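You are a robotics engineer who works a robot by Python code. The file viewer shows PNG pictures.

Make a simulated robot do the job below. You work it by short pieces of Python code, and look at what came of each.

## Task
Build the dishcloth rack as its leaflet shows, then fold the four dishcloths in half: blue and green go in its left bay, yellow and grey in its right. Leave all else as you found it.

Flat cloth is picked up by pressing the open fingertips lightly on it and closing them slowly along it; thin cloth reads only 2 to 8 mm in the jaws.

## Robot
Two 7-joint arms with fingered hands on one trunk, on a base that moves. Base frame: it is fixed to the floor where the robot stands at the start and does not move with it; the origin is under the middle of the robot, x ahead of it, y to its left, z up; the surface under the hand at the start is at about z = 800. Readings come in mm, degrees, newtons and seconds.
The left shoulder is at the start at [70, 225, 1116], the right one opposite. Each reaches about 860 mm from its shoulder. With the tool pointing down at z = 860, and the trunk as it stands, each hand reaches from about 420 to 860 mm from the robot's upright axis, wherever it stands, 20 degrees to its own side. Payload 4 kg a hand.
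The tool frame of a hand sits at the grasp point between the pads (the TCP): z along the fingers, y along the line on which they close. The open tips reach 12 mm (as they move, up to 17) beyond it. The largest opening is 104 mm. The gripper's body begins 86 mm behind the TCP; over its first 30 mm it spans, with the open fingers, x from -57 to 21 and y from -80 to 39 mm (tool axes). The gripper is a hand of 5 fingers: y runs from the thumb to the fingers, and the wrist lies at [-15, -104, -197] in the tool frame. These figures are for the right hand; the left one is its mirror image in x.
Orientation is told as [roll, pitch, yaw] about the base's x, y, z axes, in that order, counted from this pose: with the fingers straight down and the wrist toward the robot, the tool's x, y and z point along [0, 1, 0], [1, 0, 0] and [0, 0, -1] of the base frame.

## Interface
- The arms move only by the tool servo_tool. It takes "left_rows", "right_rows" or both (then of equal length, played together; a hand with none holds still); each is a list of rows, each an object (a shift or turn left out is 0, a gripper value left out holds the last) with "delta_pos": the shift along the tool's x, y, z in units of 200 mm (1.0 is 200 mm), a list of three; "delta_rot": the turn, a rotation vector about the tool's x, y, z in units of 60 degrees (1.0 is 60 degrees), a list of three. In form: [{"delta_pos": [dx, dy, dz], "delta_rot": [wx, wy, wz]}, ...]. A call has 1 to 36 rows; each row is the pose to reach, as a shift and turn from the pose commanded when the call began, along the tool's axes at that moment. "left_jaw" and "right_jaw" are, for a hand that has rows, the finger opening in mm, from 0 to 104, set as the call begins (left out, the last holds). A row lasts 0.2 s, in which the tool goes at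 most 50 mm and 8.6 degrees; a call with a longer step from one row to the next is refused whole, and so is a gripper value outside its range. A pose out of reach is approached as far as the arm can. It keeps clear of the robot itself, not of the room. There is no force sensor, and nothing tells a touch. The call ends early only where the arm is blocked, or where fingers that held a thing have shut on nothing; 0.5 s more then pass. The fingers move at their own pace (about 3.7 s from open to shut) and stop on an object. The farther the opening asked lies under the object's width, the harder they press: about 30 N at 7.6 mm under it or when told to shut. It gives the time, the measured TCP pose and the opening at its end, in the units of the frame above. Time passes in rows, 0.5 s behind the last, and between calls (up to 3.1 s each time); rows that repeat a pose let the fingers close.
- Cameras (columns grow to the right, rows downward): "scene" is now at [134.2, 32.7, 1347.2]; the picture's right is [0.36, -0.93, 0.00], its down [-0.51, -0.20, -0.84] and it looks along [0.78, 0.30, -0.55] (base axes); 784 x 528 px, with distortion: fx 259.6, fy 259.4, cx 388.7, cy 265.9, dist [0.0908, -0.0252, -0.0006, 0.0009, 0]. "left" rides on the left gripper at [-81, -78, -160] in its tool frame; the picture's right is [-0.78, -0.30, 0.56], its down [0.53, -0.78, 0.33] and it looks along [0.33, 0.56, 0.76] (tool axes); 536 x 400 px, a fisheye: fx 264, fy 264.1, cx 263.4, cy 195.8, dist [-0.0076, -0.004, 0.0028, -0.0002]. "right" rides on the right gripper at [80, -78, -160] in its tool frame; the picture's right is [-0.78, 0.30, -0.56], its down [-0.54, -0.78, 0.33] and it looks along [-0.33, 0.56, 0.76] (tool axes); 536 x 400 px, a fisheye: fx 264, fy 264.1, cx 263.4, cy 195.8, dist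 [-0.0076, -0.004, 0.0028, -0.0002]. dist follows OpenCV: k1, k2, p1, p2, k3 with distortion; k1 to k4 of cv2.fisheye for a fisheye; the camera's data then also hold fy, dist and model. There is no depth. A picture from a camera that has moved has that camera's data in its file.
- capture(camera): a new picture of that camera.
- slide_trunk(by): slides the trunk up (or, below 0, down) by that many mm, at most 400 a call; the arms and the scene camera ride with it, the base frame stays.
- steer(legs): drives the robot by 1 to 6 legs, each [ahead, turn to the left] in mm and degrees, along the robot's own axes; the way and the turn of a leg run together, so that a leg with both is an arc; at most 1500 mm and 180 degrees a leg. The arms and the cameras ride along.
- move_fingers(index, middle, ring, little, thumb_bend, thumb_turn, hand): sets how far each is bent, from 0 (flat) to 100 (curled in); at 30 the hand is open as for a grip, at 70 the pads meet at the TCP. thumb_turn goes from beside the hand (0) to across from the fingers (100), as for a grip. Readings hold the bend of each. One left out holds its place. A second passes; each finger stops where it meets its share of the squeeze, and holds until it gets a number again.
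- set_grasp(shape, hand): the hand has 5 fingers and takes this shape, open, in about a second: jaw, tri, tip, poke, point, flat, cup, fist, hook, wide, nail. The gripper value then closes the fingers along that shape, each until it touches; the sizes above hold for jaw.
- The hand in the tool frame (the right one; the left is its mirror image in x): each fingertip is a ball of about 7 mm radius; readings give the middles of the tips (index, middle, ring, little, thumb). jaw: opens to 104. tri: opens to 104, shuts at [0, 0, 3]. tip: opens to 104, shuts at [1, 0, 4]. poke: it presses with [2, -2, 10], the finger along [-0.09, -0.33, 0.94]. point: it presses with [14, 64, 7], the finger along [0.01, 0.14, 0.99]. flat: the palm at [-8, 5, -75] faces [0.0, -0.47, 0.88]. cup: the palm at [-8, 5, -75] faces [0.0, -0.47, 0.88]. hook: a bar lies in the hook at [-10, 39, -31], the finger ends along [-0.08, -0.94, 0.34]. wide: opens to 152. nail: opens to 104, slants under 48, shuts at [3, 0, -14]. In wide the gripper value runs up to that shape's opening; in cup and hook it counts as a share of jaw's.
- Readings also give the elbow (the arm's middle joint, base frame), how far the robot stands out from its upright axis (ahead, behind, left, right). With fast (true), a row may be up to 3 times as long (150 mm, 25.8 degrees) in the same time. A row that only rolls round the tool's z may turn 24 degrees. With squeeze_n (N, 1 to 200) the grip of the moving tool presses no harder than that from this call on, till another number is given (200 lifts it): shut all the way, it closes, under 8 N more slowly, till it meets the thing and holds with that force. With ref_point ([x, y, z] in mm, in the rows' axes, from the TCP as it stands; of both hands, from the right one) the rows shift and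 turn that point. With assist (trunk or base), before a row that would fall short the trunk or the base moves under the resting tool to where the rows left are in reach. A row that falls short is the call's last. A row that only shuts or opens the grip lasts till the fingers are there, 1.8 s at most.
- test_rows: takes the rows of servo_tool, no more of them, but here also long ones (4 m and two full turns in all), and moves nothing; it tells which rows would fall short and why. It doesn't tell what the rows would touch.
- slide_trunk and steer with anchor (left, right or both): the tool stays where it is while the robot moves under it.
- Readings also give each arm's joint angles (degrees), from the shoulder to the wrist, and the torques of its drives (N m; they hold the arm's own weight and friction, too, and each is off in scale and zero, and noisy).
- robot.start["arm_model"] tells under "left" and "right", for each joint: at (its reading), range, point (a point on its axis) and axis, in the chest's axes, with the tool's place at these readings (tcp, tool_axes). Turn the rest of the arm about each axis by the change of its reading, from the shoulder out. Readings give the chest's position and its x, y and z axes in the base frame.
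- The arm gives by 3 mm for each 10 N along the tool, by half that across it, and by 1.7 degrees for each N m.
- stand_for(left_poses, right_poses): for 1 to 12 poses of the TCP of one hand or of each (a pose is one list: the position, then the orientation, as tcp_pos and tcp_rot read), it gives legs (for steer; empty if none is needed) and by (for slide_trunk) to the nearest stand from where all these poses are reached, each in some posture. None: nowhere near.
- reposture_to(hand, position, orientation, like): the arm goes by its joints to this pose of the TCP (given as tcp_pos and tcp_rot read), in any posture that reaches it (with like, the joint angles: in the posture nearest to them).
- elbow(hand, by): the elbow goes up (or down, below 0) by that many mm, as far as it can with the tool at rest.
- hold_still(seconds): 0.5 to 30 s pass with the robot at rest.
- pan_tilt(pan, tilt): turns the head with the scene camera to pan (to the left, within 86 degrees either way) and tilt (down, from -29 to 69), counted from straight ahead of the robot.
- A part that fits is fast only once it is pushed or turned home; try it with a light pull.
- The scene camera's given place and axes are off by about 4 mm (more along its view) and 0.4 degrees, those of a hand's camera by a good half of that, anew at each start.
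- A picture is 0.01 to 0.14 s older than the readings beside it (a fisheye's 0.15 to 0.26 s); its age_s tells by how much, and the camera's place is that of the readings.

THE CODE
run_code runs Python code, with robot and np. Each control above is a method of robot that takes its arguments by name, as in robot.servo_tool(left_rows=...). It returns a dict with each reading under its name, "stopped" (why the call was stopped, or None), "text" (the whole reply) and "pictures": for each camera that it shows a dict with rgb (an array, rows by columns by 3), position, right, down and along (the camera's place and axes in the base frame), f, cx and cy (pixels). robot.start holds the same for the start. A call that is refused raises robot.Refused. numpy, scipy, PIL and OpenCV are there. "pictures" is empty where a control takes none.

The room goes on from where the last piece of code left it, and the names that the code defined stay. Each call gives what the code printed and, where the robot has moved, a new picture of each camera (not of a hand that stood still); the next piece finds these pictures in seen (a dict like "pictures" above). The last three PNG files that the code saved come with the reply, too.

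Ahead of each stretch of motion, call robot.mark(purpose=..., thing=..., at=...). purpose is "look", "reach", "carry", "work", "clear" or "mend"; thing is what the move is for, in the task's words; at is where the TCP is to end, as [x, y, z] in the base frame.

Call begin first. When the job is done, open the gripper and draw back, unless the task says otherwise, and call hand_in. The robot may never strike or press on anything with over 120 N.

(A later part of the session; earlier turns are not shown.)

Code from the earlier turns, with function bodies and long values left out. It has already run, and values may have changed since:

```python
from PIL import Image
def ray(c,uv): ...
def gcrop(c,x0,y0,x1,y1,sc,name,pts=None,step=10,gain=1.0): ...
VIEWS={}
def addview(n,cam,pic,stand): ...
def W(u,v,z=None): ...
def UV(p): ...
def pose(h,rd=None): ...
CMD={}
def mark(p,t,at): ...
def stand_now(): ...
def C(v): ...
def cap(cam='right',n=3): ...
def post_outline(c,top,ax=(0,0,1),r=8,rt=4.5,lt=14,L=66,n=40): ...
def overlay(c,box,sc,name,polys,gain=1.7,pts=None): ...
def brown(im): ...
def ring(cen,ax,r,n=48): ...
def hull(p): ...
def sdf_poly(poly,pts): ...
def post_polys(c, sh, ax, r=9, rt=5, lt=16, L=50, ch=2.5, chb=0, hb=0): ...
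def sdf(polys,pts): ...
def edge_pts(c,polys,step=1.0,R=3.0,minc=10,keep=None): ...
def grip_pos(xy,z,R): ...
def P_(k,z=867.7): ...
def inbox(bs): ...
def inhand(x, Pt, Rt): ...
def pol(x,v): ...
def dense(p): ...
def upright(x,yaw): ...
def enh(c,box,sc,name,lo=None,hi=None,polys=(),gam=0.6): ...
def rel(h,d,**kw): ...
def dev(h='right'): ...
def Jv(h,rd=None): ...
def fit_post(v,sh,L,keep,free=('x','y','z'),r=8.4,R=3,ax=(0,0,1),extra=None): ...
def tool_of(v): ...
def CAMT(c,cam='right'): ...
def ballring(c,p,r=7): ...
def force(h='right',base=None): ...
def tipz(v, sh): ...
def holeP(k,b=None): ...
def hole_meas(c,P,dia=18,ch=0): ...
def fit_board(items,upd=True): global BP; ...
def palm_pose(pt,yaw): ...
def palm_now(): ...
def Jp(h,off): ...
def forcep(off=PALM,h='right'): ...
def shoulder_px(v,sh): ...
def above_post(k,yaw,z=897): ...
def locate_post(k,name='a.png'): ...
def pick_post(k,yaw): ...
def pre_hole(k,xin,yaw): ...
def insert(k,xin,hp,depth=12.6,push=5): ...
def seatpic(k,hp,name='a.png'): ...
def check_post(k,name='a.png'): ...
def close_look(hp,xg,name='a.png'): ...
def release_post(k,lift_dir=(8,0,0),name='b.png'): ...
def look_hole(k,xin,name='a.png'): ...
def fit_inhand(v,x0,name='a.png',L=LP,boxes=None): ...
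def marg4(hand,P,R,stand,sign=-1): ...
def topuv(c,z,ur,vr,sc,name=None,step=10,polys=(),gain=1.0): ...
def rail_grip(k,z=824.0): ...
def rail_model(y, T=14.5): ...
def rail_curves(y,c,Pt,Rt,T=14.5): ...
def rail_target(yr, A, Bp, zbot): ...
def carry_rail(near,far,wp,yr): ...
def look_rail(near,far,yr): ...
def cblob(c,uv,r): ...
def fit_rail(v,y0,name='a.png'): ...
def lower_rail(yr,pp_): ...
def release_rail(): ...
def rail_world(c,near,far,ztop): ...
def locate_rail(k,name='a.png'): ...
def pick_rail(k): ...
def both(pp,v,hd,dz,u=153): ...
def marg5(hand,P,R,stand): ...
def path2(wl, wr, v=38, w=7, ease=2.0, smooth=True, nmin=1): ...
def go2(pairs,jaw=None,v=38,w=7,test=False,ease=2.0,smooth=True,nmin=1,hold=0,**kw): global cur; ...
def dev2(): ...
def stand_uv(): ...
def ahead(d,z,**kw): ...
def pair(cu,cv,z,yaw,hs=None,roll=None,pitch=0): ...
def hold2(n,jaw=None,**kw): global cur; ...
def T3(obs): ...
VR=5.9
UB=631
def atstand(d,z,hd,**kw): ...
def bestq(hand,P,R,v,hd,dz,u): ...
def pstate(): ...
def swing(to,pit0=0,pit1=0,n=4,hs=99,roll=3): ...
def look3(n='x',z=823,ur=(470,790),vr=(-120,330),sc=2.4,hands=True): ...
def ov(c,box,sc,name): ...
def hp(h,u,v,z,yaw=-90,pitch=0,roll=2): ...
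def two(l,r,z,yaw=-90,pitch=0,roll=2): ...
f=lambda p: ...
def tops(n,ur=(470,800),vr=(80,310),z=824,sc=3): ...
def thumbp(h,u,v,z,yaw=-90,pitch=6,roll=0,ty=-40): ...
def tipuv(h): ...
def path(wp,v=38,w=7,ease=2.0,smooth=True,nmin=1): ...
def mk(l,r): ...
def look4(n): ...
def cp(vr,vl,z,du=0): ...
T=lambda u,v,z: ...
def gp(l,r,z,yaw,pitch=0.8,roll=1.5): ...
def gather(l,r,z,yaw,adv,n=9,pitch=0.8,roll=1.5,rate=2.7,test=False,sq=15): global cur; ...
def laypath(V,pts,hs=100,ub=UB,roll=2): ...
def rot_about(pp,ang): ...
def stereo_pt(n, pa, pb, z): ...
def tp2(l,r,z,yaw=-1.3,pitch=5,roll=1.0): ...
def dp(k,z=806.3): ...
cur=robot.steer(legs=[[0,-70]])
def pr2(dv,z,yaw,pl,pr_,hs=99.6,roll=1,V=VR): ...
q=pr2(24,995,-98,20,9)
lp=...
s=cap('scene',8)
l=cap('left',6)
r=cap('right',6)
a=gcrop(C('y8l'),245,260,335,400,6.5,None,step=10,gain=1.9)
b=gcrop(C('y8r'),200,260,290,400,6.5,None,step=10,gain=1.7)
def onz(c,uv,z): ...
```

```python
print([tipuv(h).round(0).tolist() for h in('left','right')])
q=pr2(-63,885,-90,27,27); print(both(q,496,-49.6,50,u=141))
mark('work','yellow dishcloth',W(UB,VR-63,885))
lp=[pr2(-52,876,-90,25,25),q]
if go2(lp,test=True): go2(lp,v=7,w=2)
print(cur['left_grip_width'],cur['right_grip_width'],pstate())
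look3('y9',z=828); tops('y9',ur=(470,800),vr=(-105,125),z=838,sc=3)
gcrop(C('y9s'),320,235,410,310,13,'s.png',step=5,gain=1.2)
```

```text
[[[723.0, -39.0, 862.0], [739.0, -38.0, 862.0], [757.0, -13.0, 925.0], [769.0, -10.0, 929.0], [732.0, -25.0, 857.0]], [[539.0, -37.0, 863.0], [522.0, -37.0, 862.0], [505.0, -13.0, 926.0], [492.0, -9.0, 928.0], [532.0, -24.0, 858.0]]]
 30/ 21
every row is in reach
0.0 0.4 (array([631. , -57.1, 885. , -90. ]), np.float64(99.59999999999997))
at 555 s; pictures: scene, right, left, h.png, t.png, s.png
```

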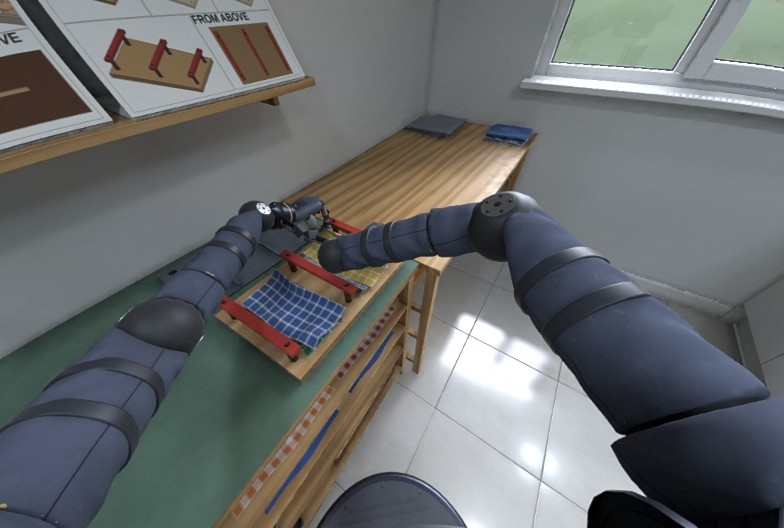

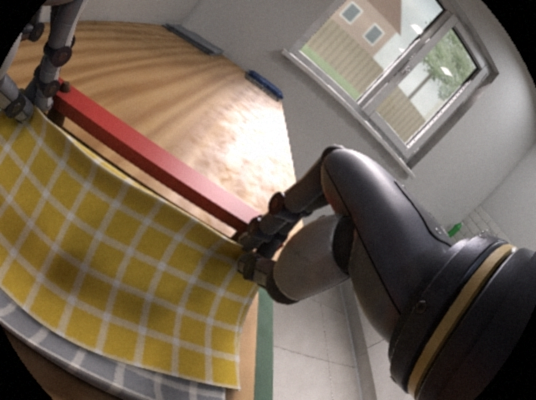

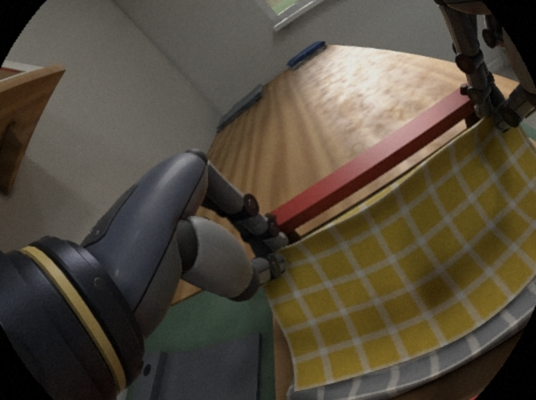

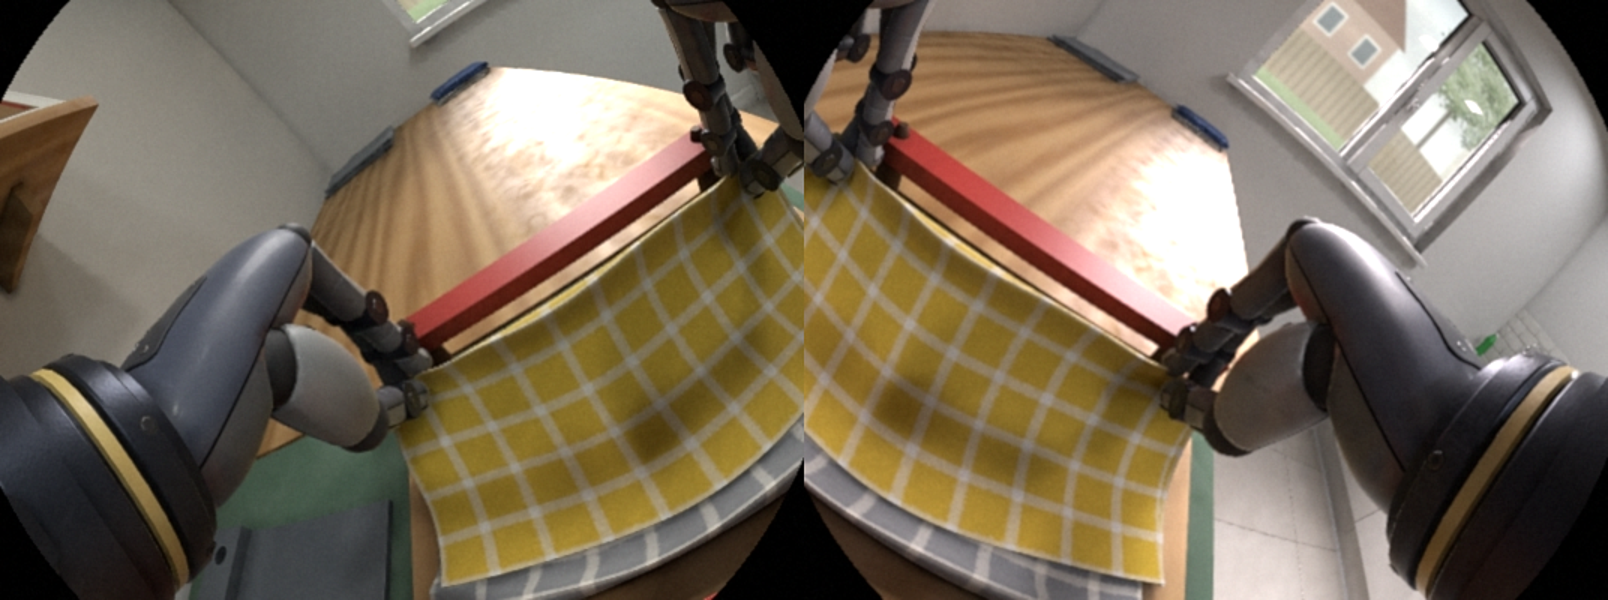

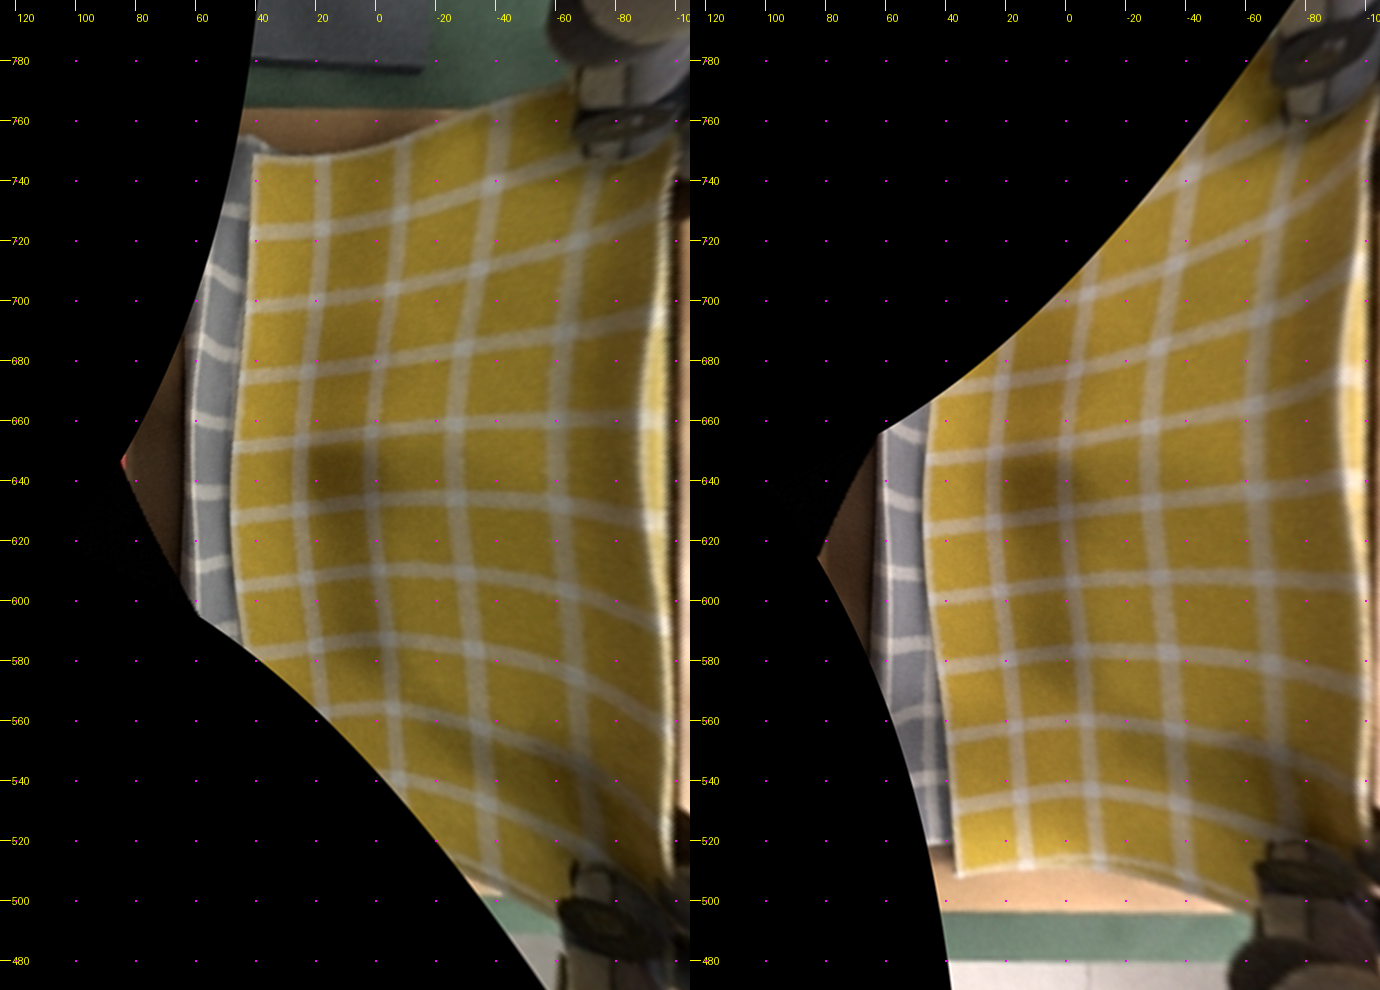

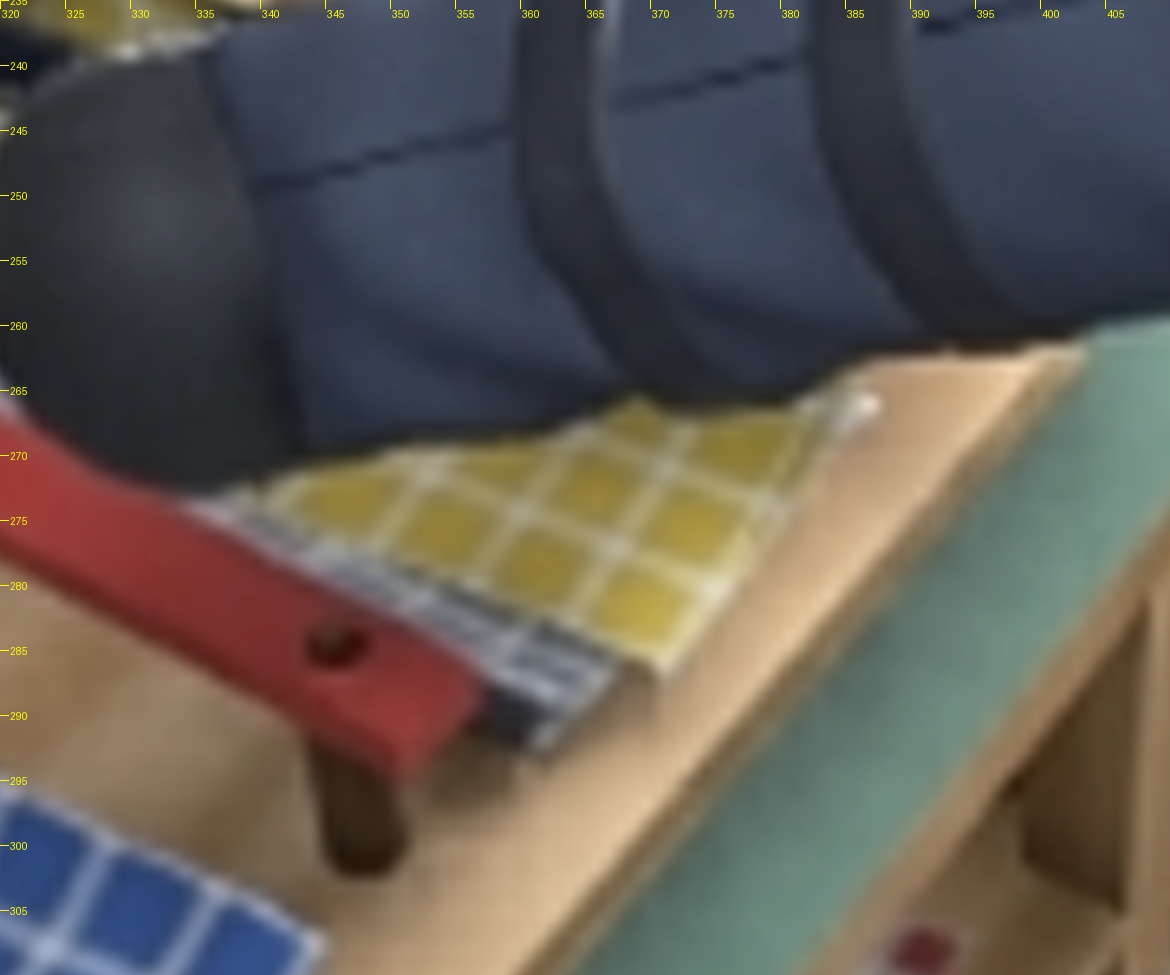

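```python
mark('clear','yellow dishcloth',W(UB,VR-10,930))
go2([pr2(-49,886,-90,26,26)],jaw=18,nmin=4,hold=1)
go2([pr2(-40,905,-90,20,20),pr2(-10,930,-90,8,8)],jaw=26,v=20,w=5)
print(cur['left_grip_width'],cur['right_grip_width'],pstate())
look3('y10',z=828); tops('y10',ur=(470,800),vr=(-105,125),z=832,sc=3)
gcrop(C('y10s'),270,210,410,310,9,'s.png',step=10,gain=1.2)
```

```text
24.8 25.9 (array([631. ,  -4.1, 930. , -90. ]), np.float64(99.60000000000002))
at 559 s; pictures: scene, right, left, h.png, t.png, s.png
```

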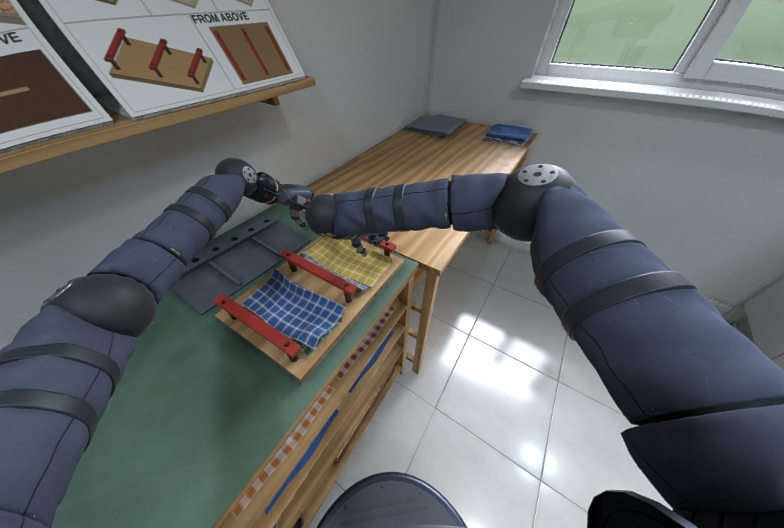

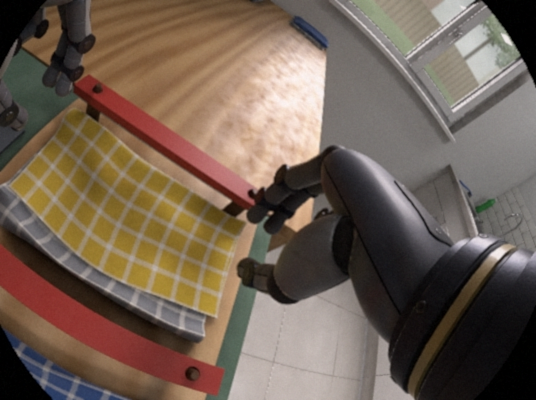

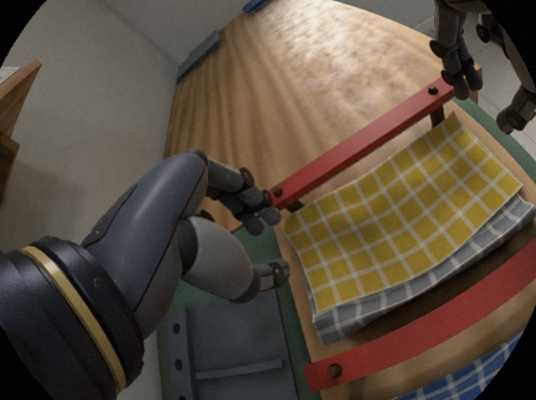

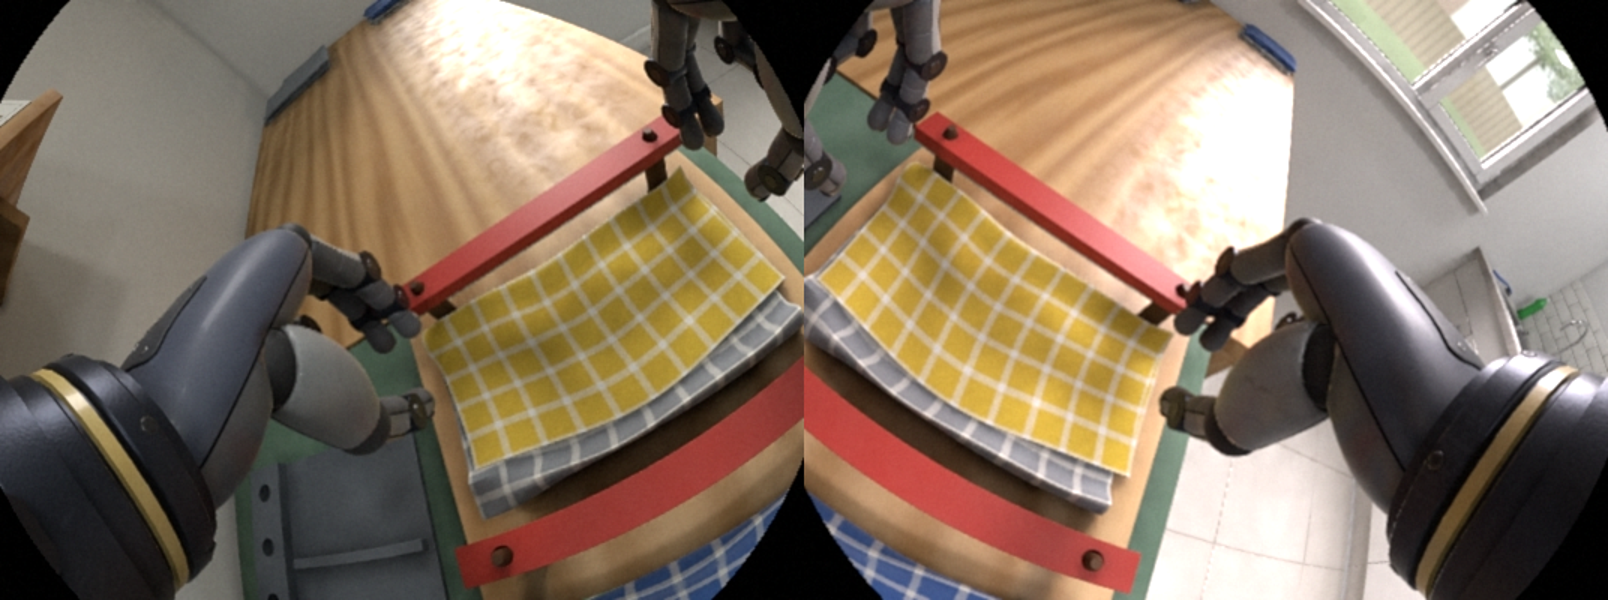

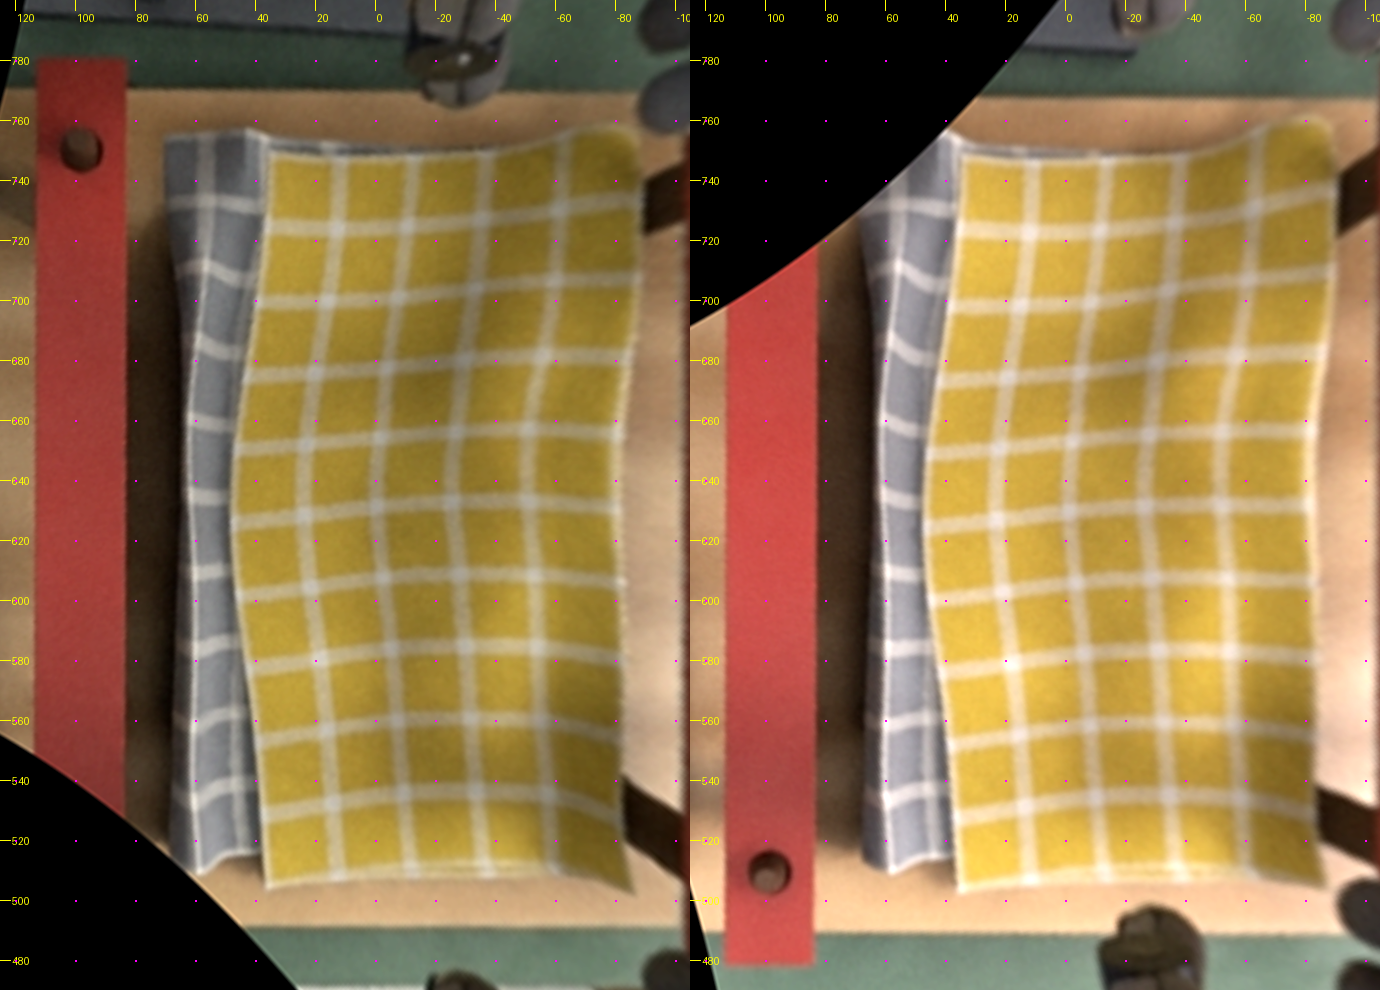

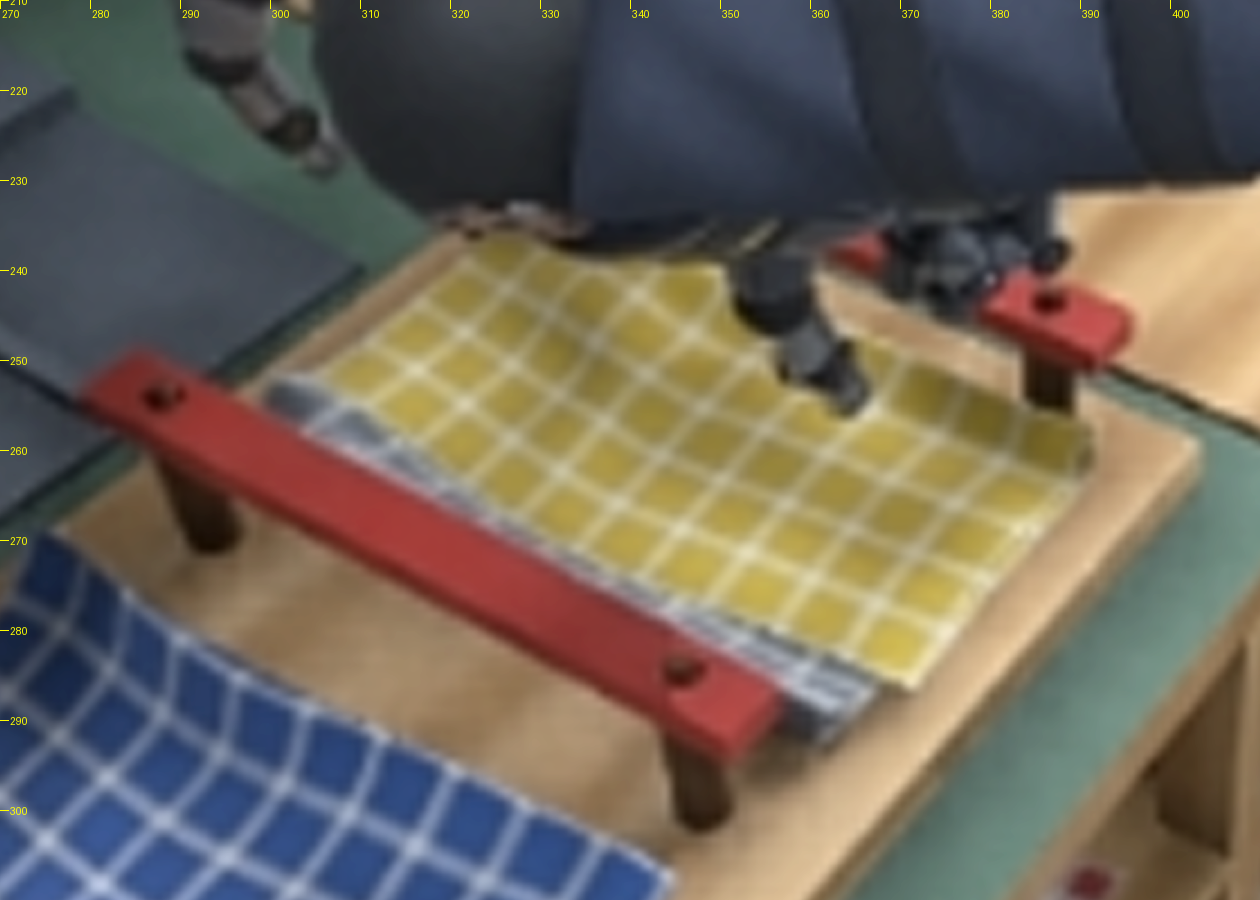

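```python
def sp(v,z): return mk(thumbp('left',729.5,v,z,-90,7,1,ty=-20),thumbp('right',530.3,v,z,-90,7,1,ty=-20))
def thumbz(): return [tipuv(h)[4].round(1).tolist() for h in('left','right')]
print(both(sp(6,835),496,-49.6,50,u=141),thumbz())
mark('reach','yellow and grey dishcloths',W(UB,-14,840))
lp=[sp(6,860),sp(6,835)]
if go2(lp,test=True): go2(lp,v=18)
print(thumbz(),[UV(CMD[h][0]).round(1) for h in CMD],[UV(pose(h)[0]).round(1) for h in CMD])
look3('y11',z=828); tops('y11',ur=(470,800),vr=(-105,125),z=832,sc=3)
```

```text
25/ 26 [[731.5, 17.8, 923.9], [531.7, 16.5, 924.8]]
every row is in reach
[[730.1, 7.9, 835.2], [530.6, 8.0, 836.0]] [array([729.6, -13.5, 840.4]), array([530.2, -13.5, 840.4])] [array([729.6, -12.9, 840.6]), array([530.2, -12.5, 841. ])]
at 561 s; pictures: scene, right, left, h.png, t.png
```

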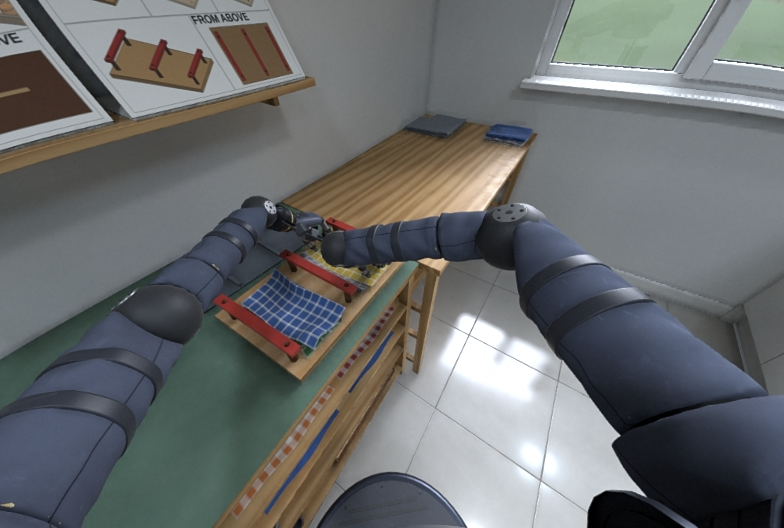

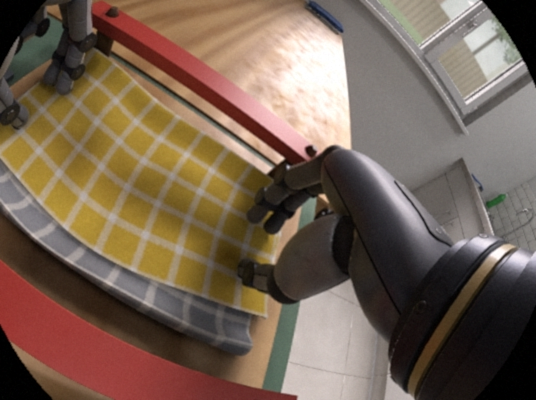

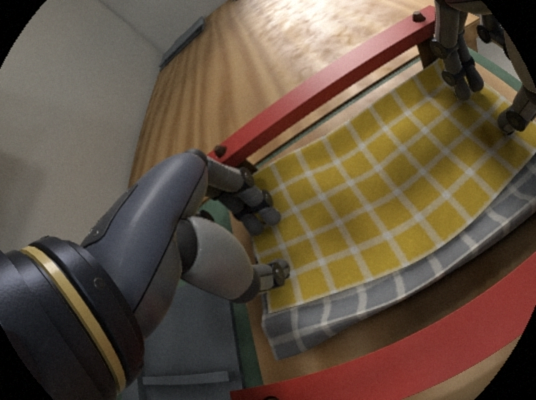

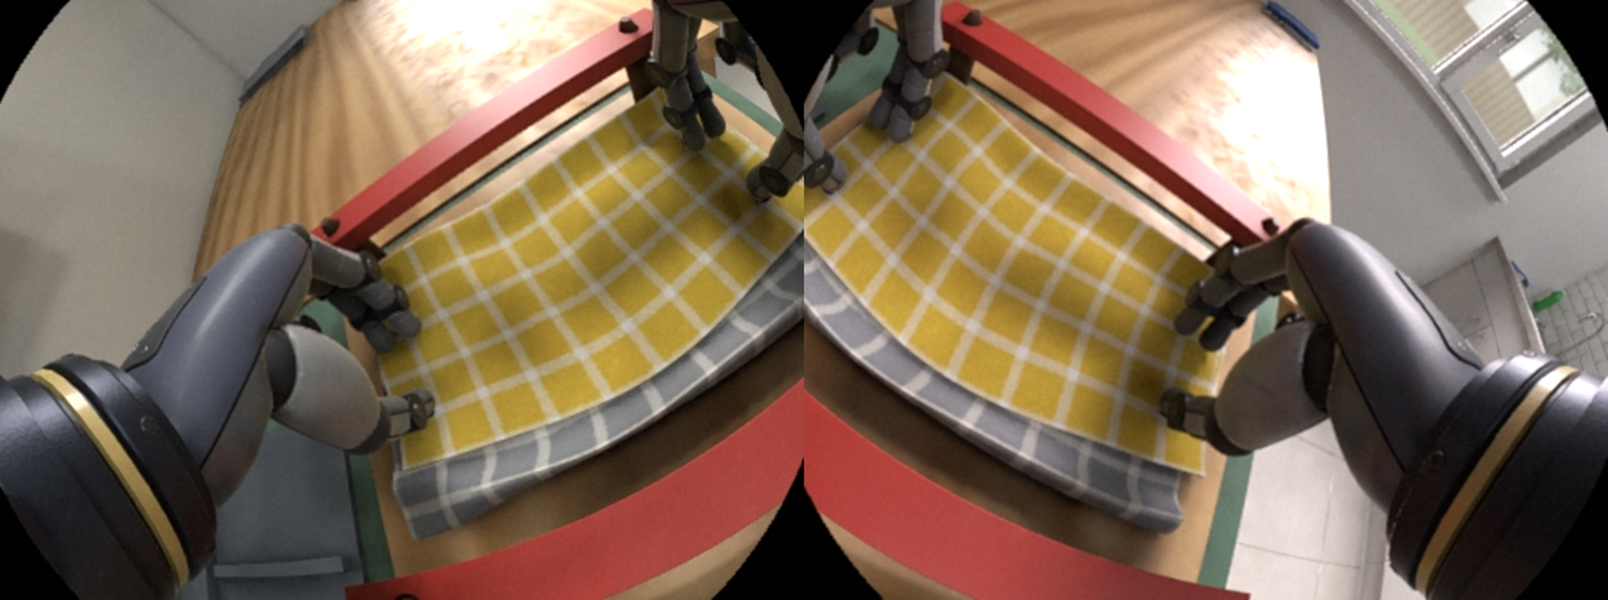

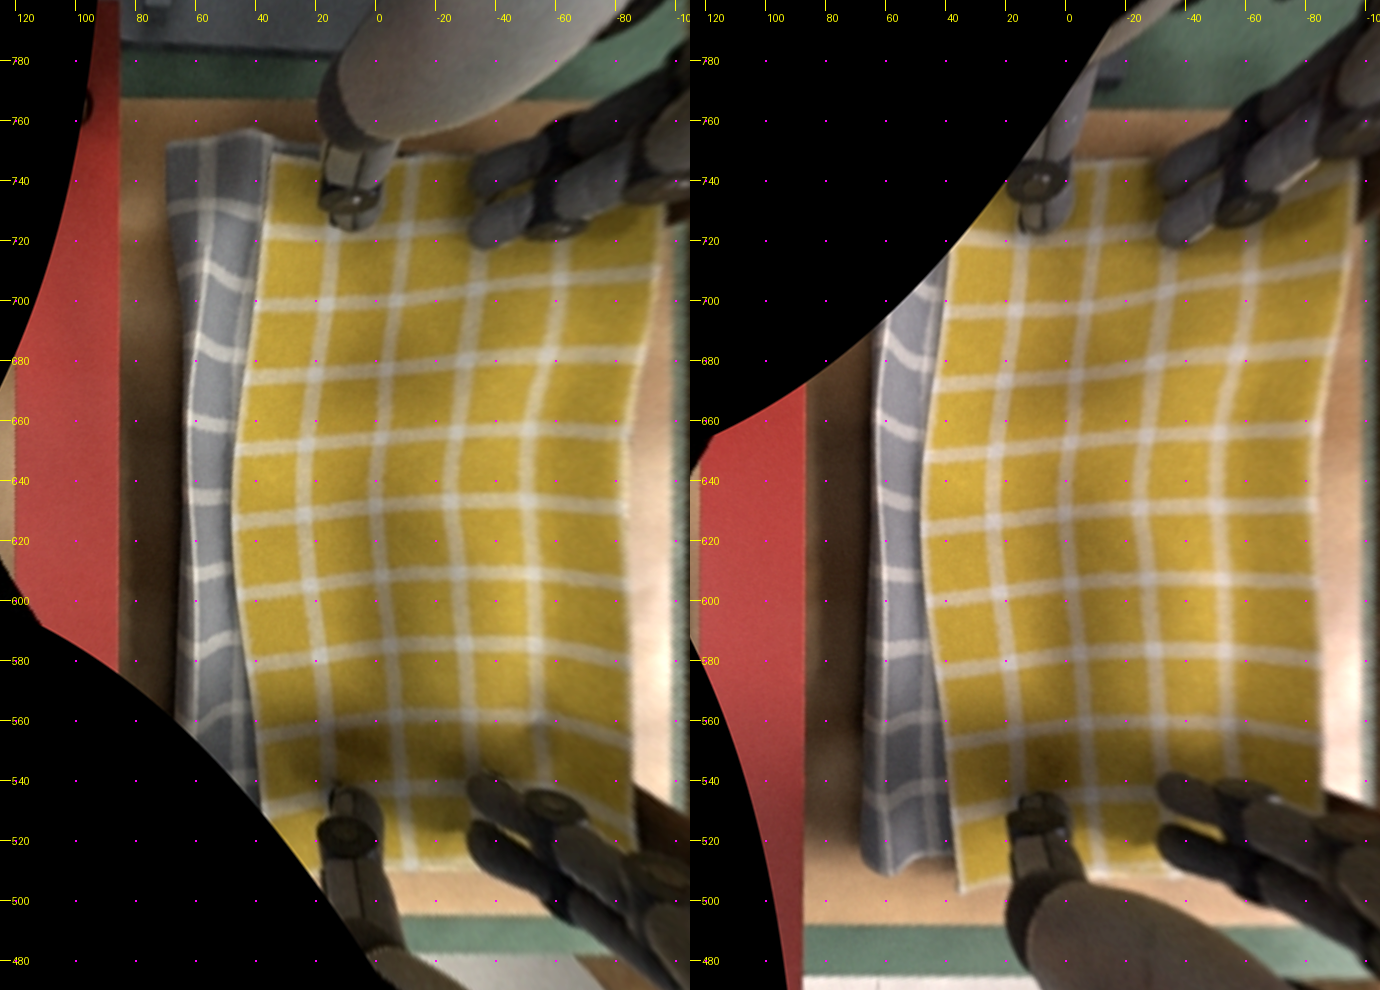

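```python
mark('carry','yellow and grey dishcloths',W(UB,-2,838))
go2([sp(6.5,832.5),sp(18,832.5)],v=4,smooth=False)
print(thumbz(),[UV(CMD[h][0]).round(1) for h in CMD],[UV(pose(h)[0]).round(1) for h in CMD])
mark('clear','yellow and grey dishcloths',W(UB,0,930))
go2([sp(18,850),sp(20,925)],v=25)
look3('y12',z=828); tops('y12',ur=(470,800),vr=(-105,125),z=834,sc=3)
gcrop(C('y12s'),270,210,410,310,9,'s.png',step=10,gain=1.2)
```

```text
[[729.9, 19.6, 833.8], [530.3, 17.7, 834.4]] [array([729.6,  -1.5, 837.9]), array([530.2,  -1.5, 837.9])] [array([729.4,  -1.2, 839. ]), array([530.3,  -2.4, 840.3])]
at 564 s; pictures: scene, right, left, h.png, t.png, s.png
```

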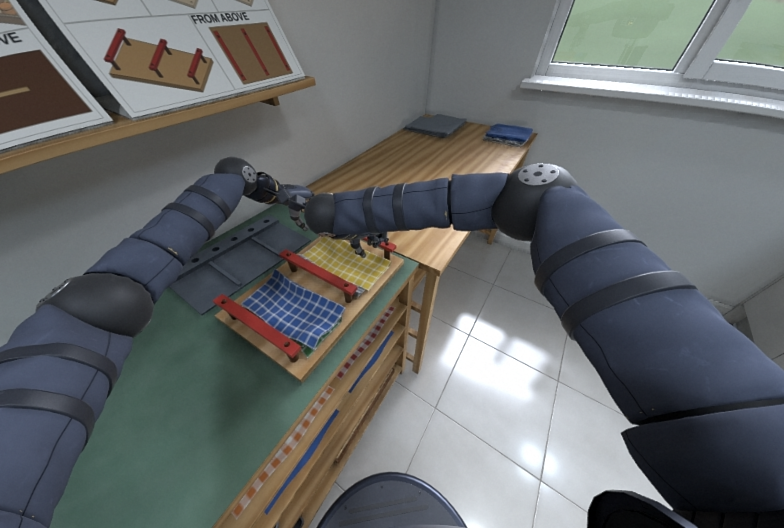

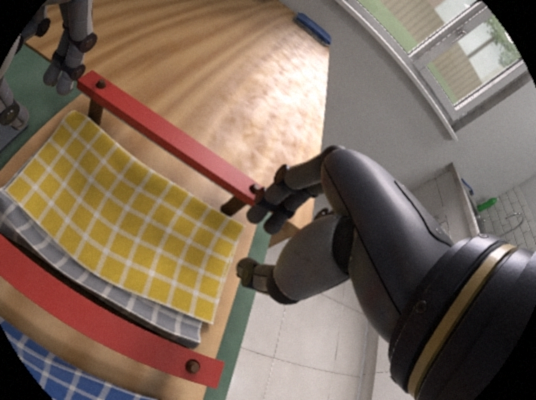

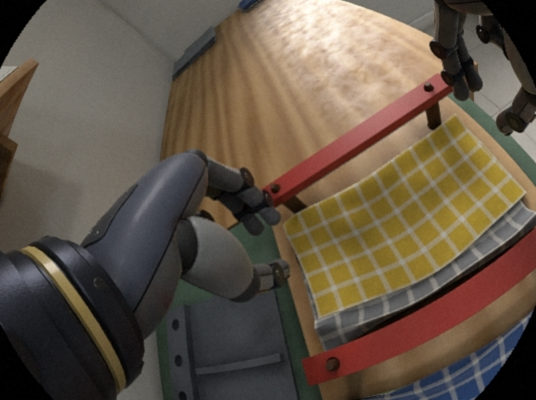

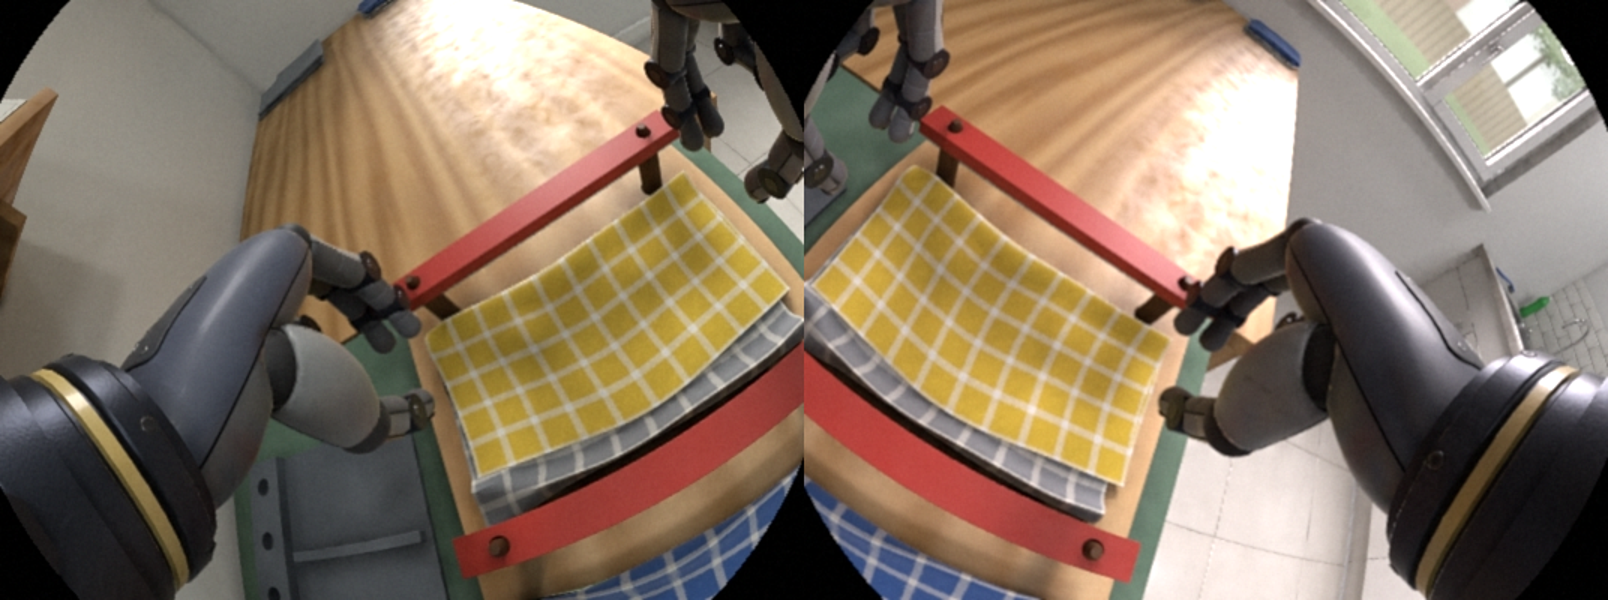

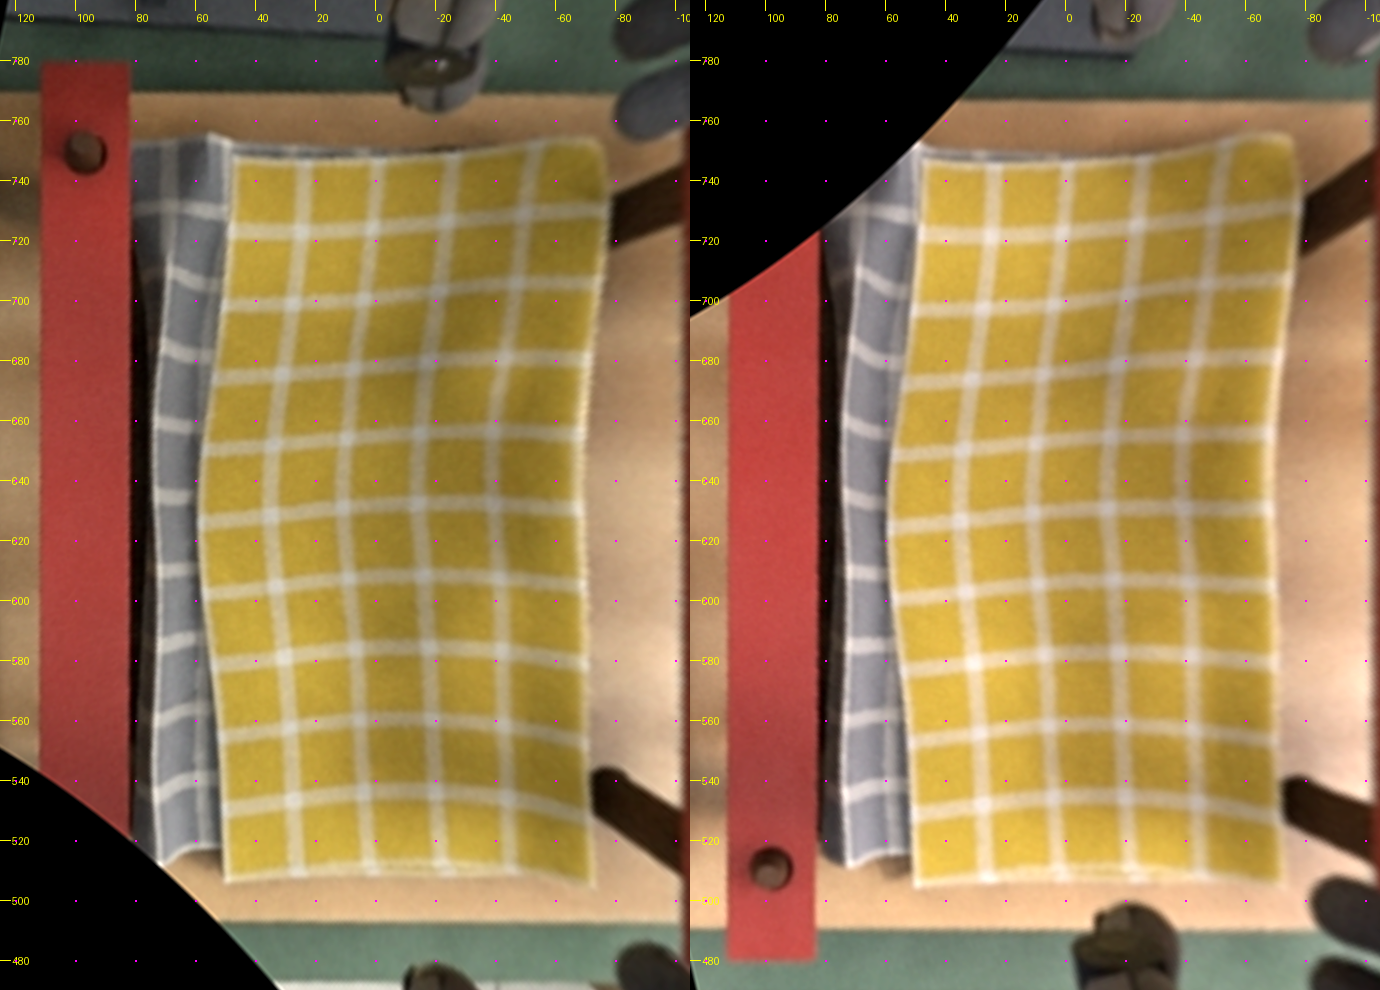

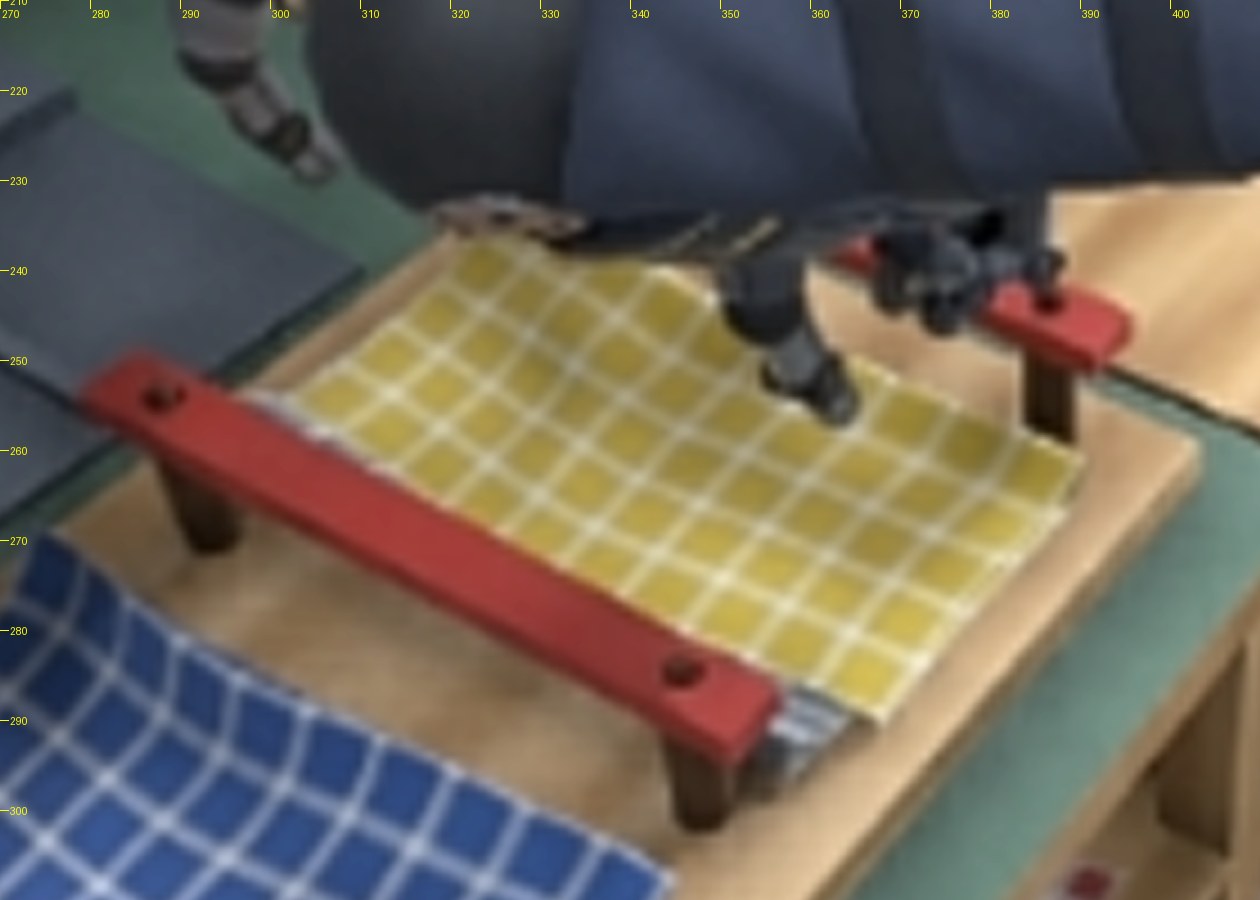

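```python
print(list(VIEWS.keys()))
```

```text
['S0', 'R0', 'L0', 'S1', 'R1', 'S2', 'R2', 'R3', 'R4', 'R5', 'R6', 'R7', 'S3', 'R8', 'S4', 'R9', 'R10', 'R11', 'R12', 'R13', 'R14', 'R15', 'R16', 'R17', 'R18', 'T', 'Ta', 'S5', 'T2', 'T3', 'S6', 'Tg', 'S7', 'Lc', 'Rg', 'Lg', 'S', 'g0', 'g1s', 'g1l', 'g1r', 'g2s', 'g2l', 'g2r', 'g3s', 'g3l', 'g3r', 'g4s', 'g4l', 'g4r', 'g5s', 'g5l', 'g5r', 'g6s', 'g6l', 'g6r', 'g7s', 'g7l', 'g7r', 'g8s', 'g8l', 'g8r', 'g9s', 'g9l', 'g9r', 'g10s', 'g10l', 'g10r', 'g11s', 'g11l', 'g11r', 'g12s', 'g12l', 'g12r', 'g13s', 'g13l', 'g13r', 'g14s', 'g14l', 'g14r', 'g15s', 'g15l', 'g15r', 'g16s', 'g16l', 'g16r', 'g17s', 'g17l', 'g17r', 'g18s', 'g18l', 'g18r', 'g19s', 'g19l', 'g19r', 'g20s', 'g20l', 'g20r', 'g21s', 'g21l', 'g21r', 'g22s', 'g22l', 'g22r', 'g23s', 'g23l', 'g23r', 'g24s', 'g24l', 'g24r', 'g25s', 'g25l', 'g25r', 'g26s', 'g26l', 'g26r', 'g27s', 'g27l', 'g27r', 'g28s', 'g28l', 'g28r', 'g29s', 'g29l', 'g29r', 'g30s', 'g30l', 'g30r', 'g31s', 'g31l', 'g31r', 'g32s', 'g32l', 'g32r', 'g33s', 'g33l', 'g33r', 'g34s', 'g34l', 'g34r', 'y0s', 'y0l', 'y0r', 'y1s', 'y1l', 'y1r', 'y2s', 'y2l', 'y2r', 'y3s', 'y3l', 'y3r', 'y4s', 'y4l', 'y4r', 'y5s', 'y5l', 'y5r', 'y6s', 'y6l', 'y6r', 'y7s', 'y7l', 'y7r', 'y8s', 'y8l', 'y8r', 'y9s', 'y9l', 'y9r', 'y10s', 'y10l', 'y10r', 'y11s', 'y11l', 'y11r', 'y12s', 'y12l', 'y12r', 'b1s', 'b1l', 'b1r', 'b2s', 'b2l', 'b2r', 'b3s', 'b3l', 'b3r', 'b4s', 'b4l', 'b4r', 'b5s', 'b5l', 'b5r', 'b6s', 'b6l', 'b6r']
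at 564 s; pictures: none, as the robot has not moved
```

```python
tops('g34',ur=(470,800),vr=(100,310),z=824,sc=3.4)
ims=[]
for n in ['g30','g32','g34']:
    ims.append(np.array(topuv(C(n+'r'),824,(485,605),(150,290),5,None,step=20,gain=1.5)))
Image.fromarray(np.hstack(ims)).save('c.png')
a=gcrop(C('b3s'),550,370,650,440,9,None,step=10,gain=1.3); b=gcrop(C('y5s'),535,365,635,435,9,None,step=10,gain=1.3)
Image.fromarray(np.hstack([np.array(a),np.array(b)])).save('c2.png')
```

```text
at 564 s; pictures: t.png, c2.png
```

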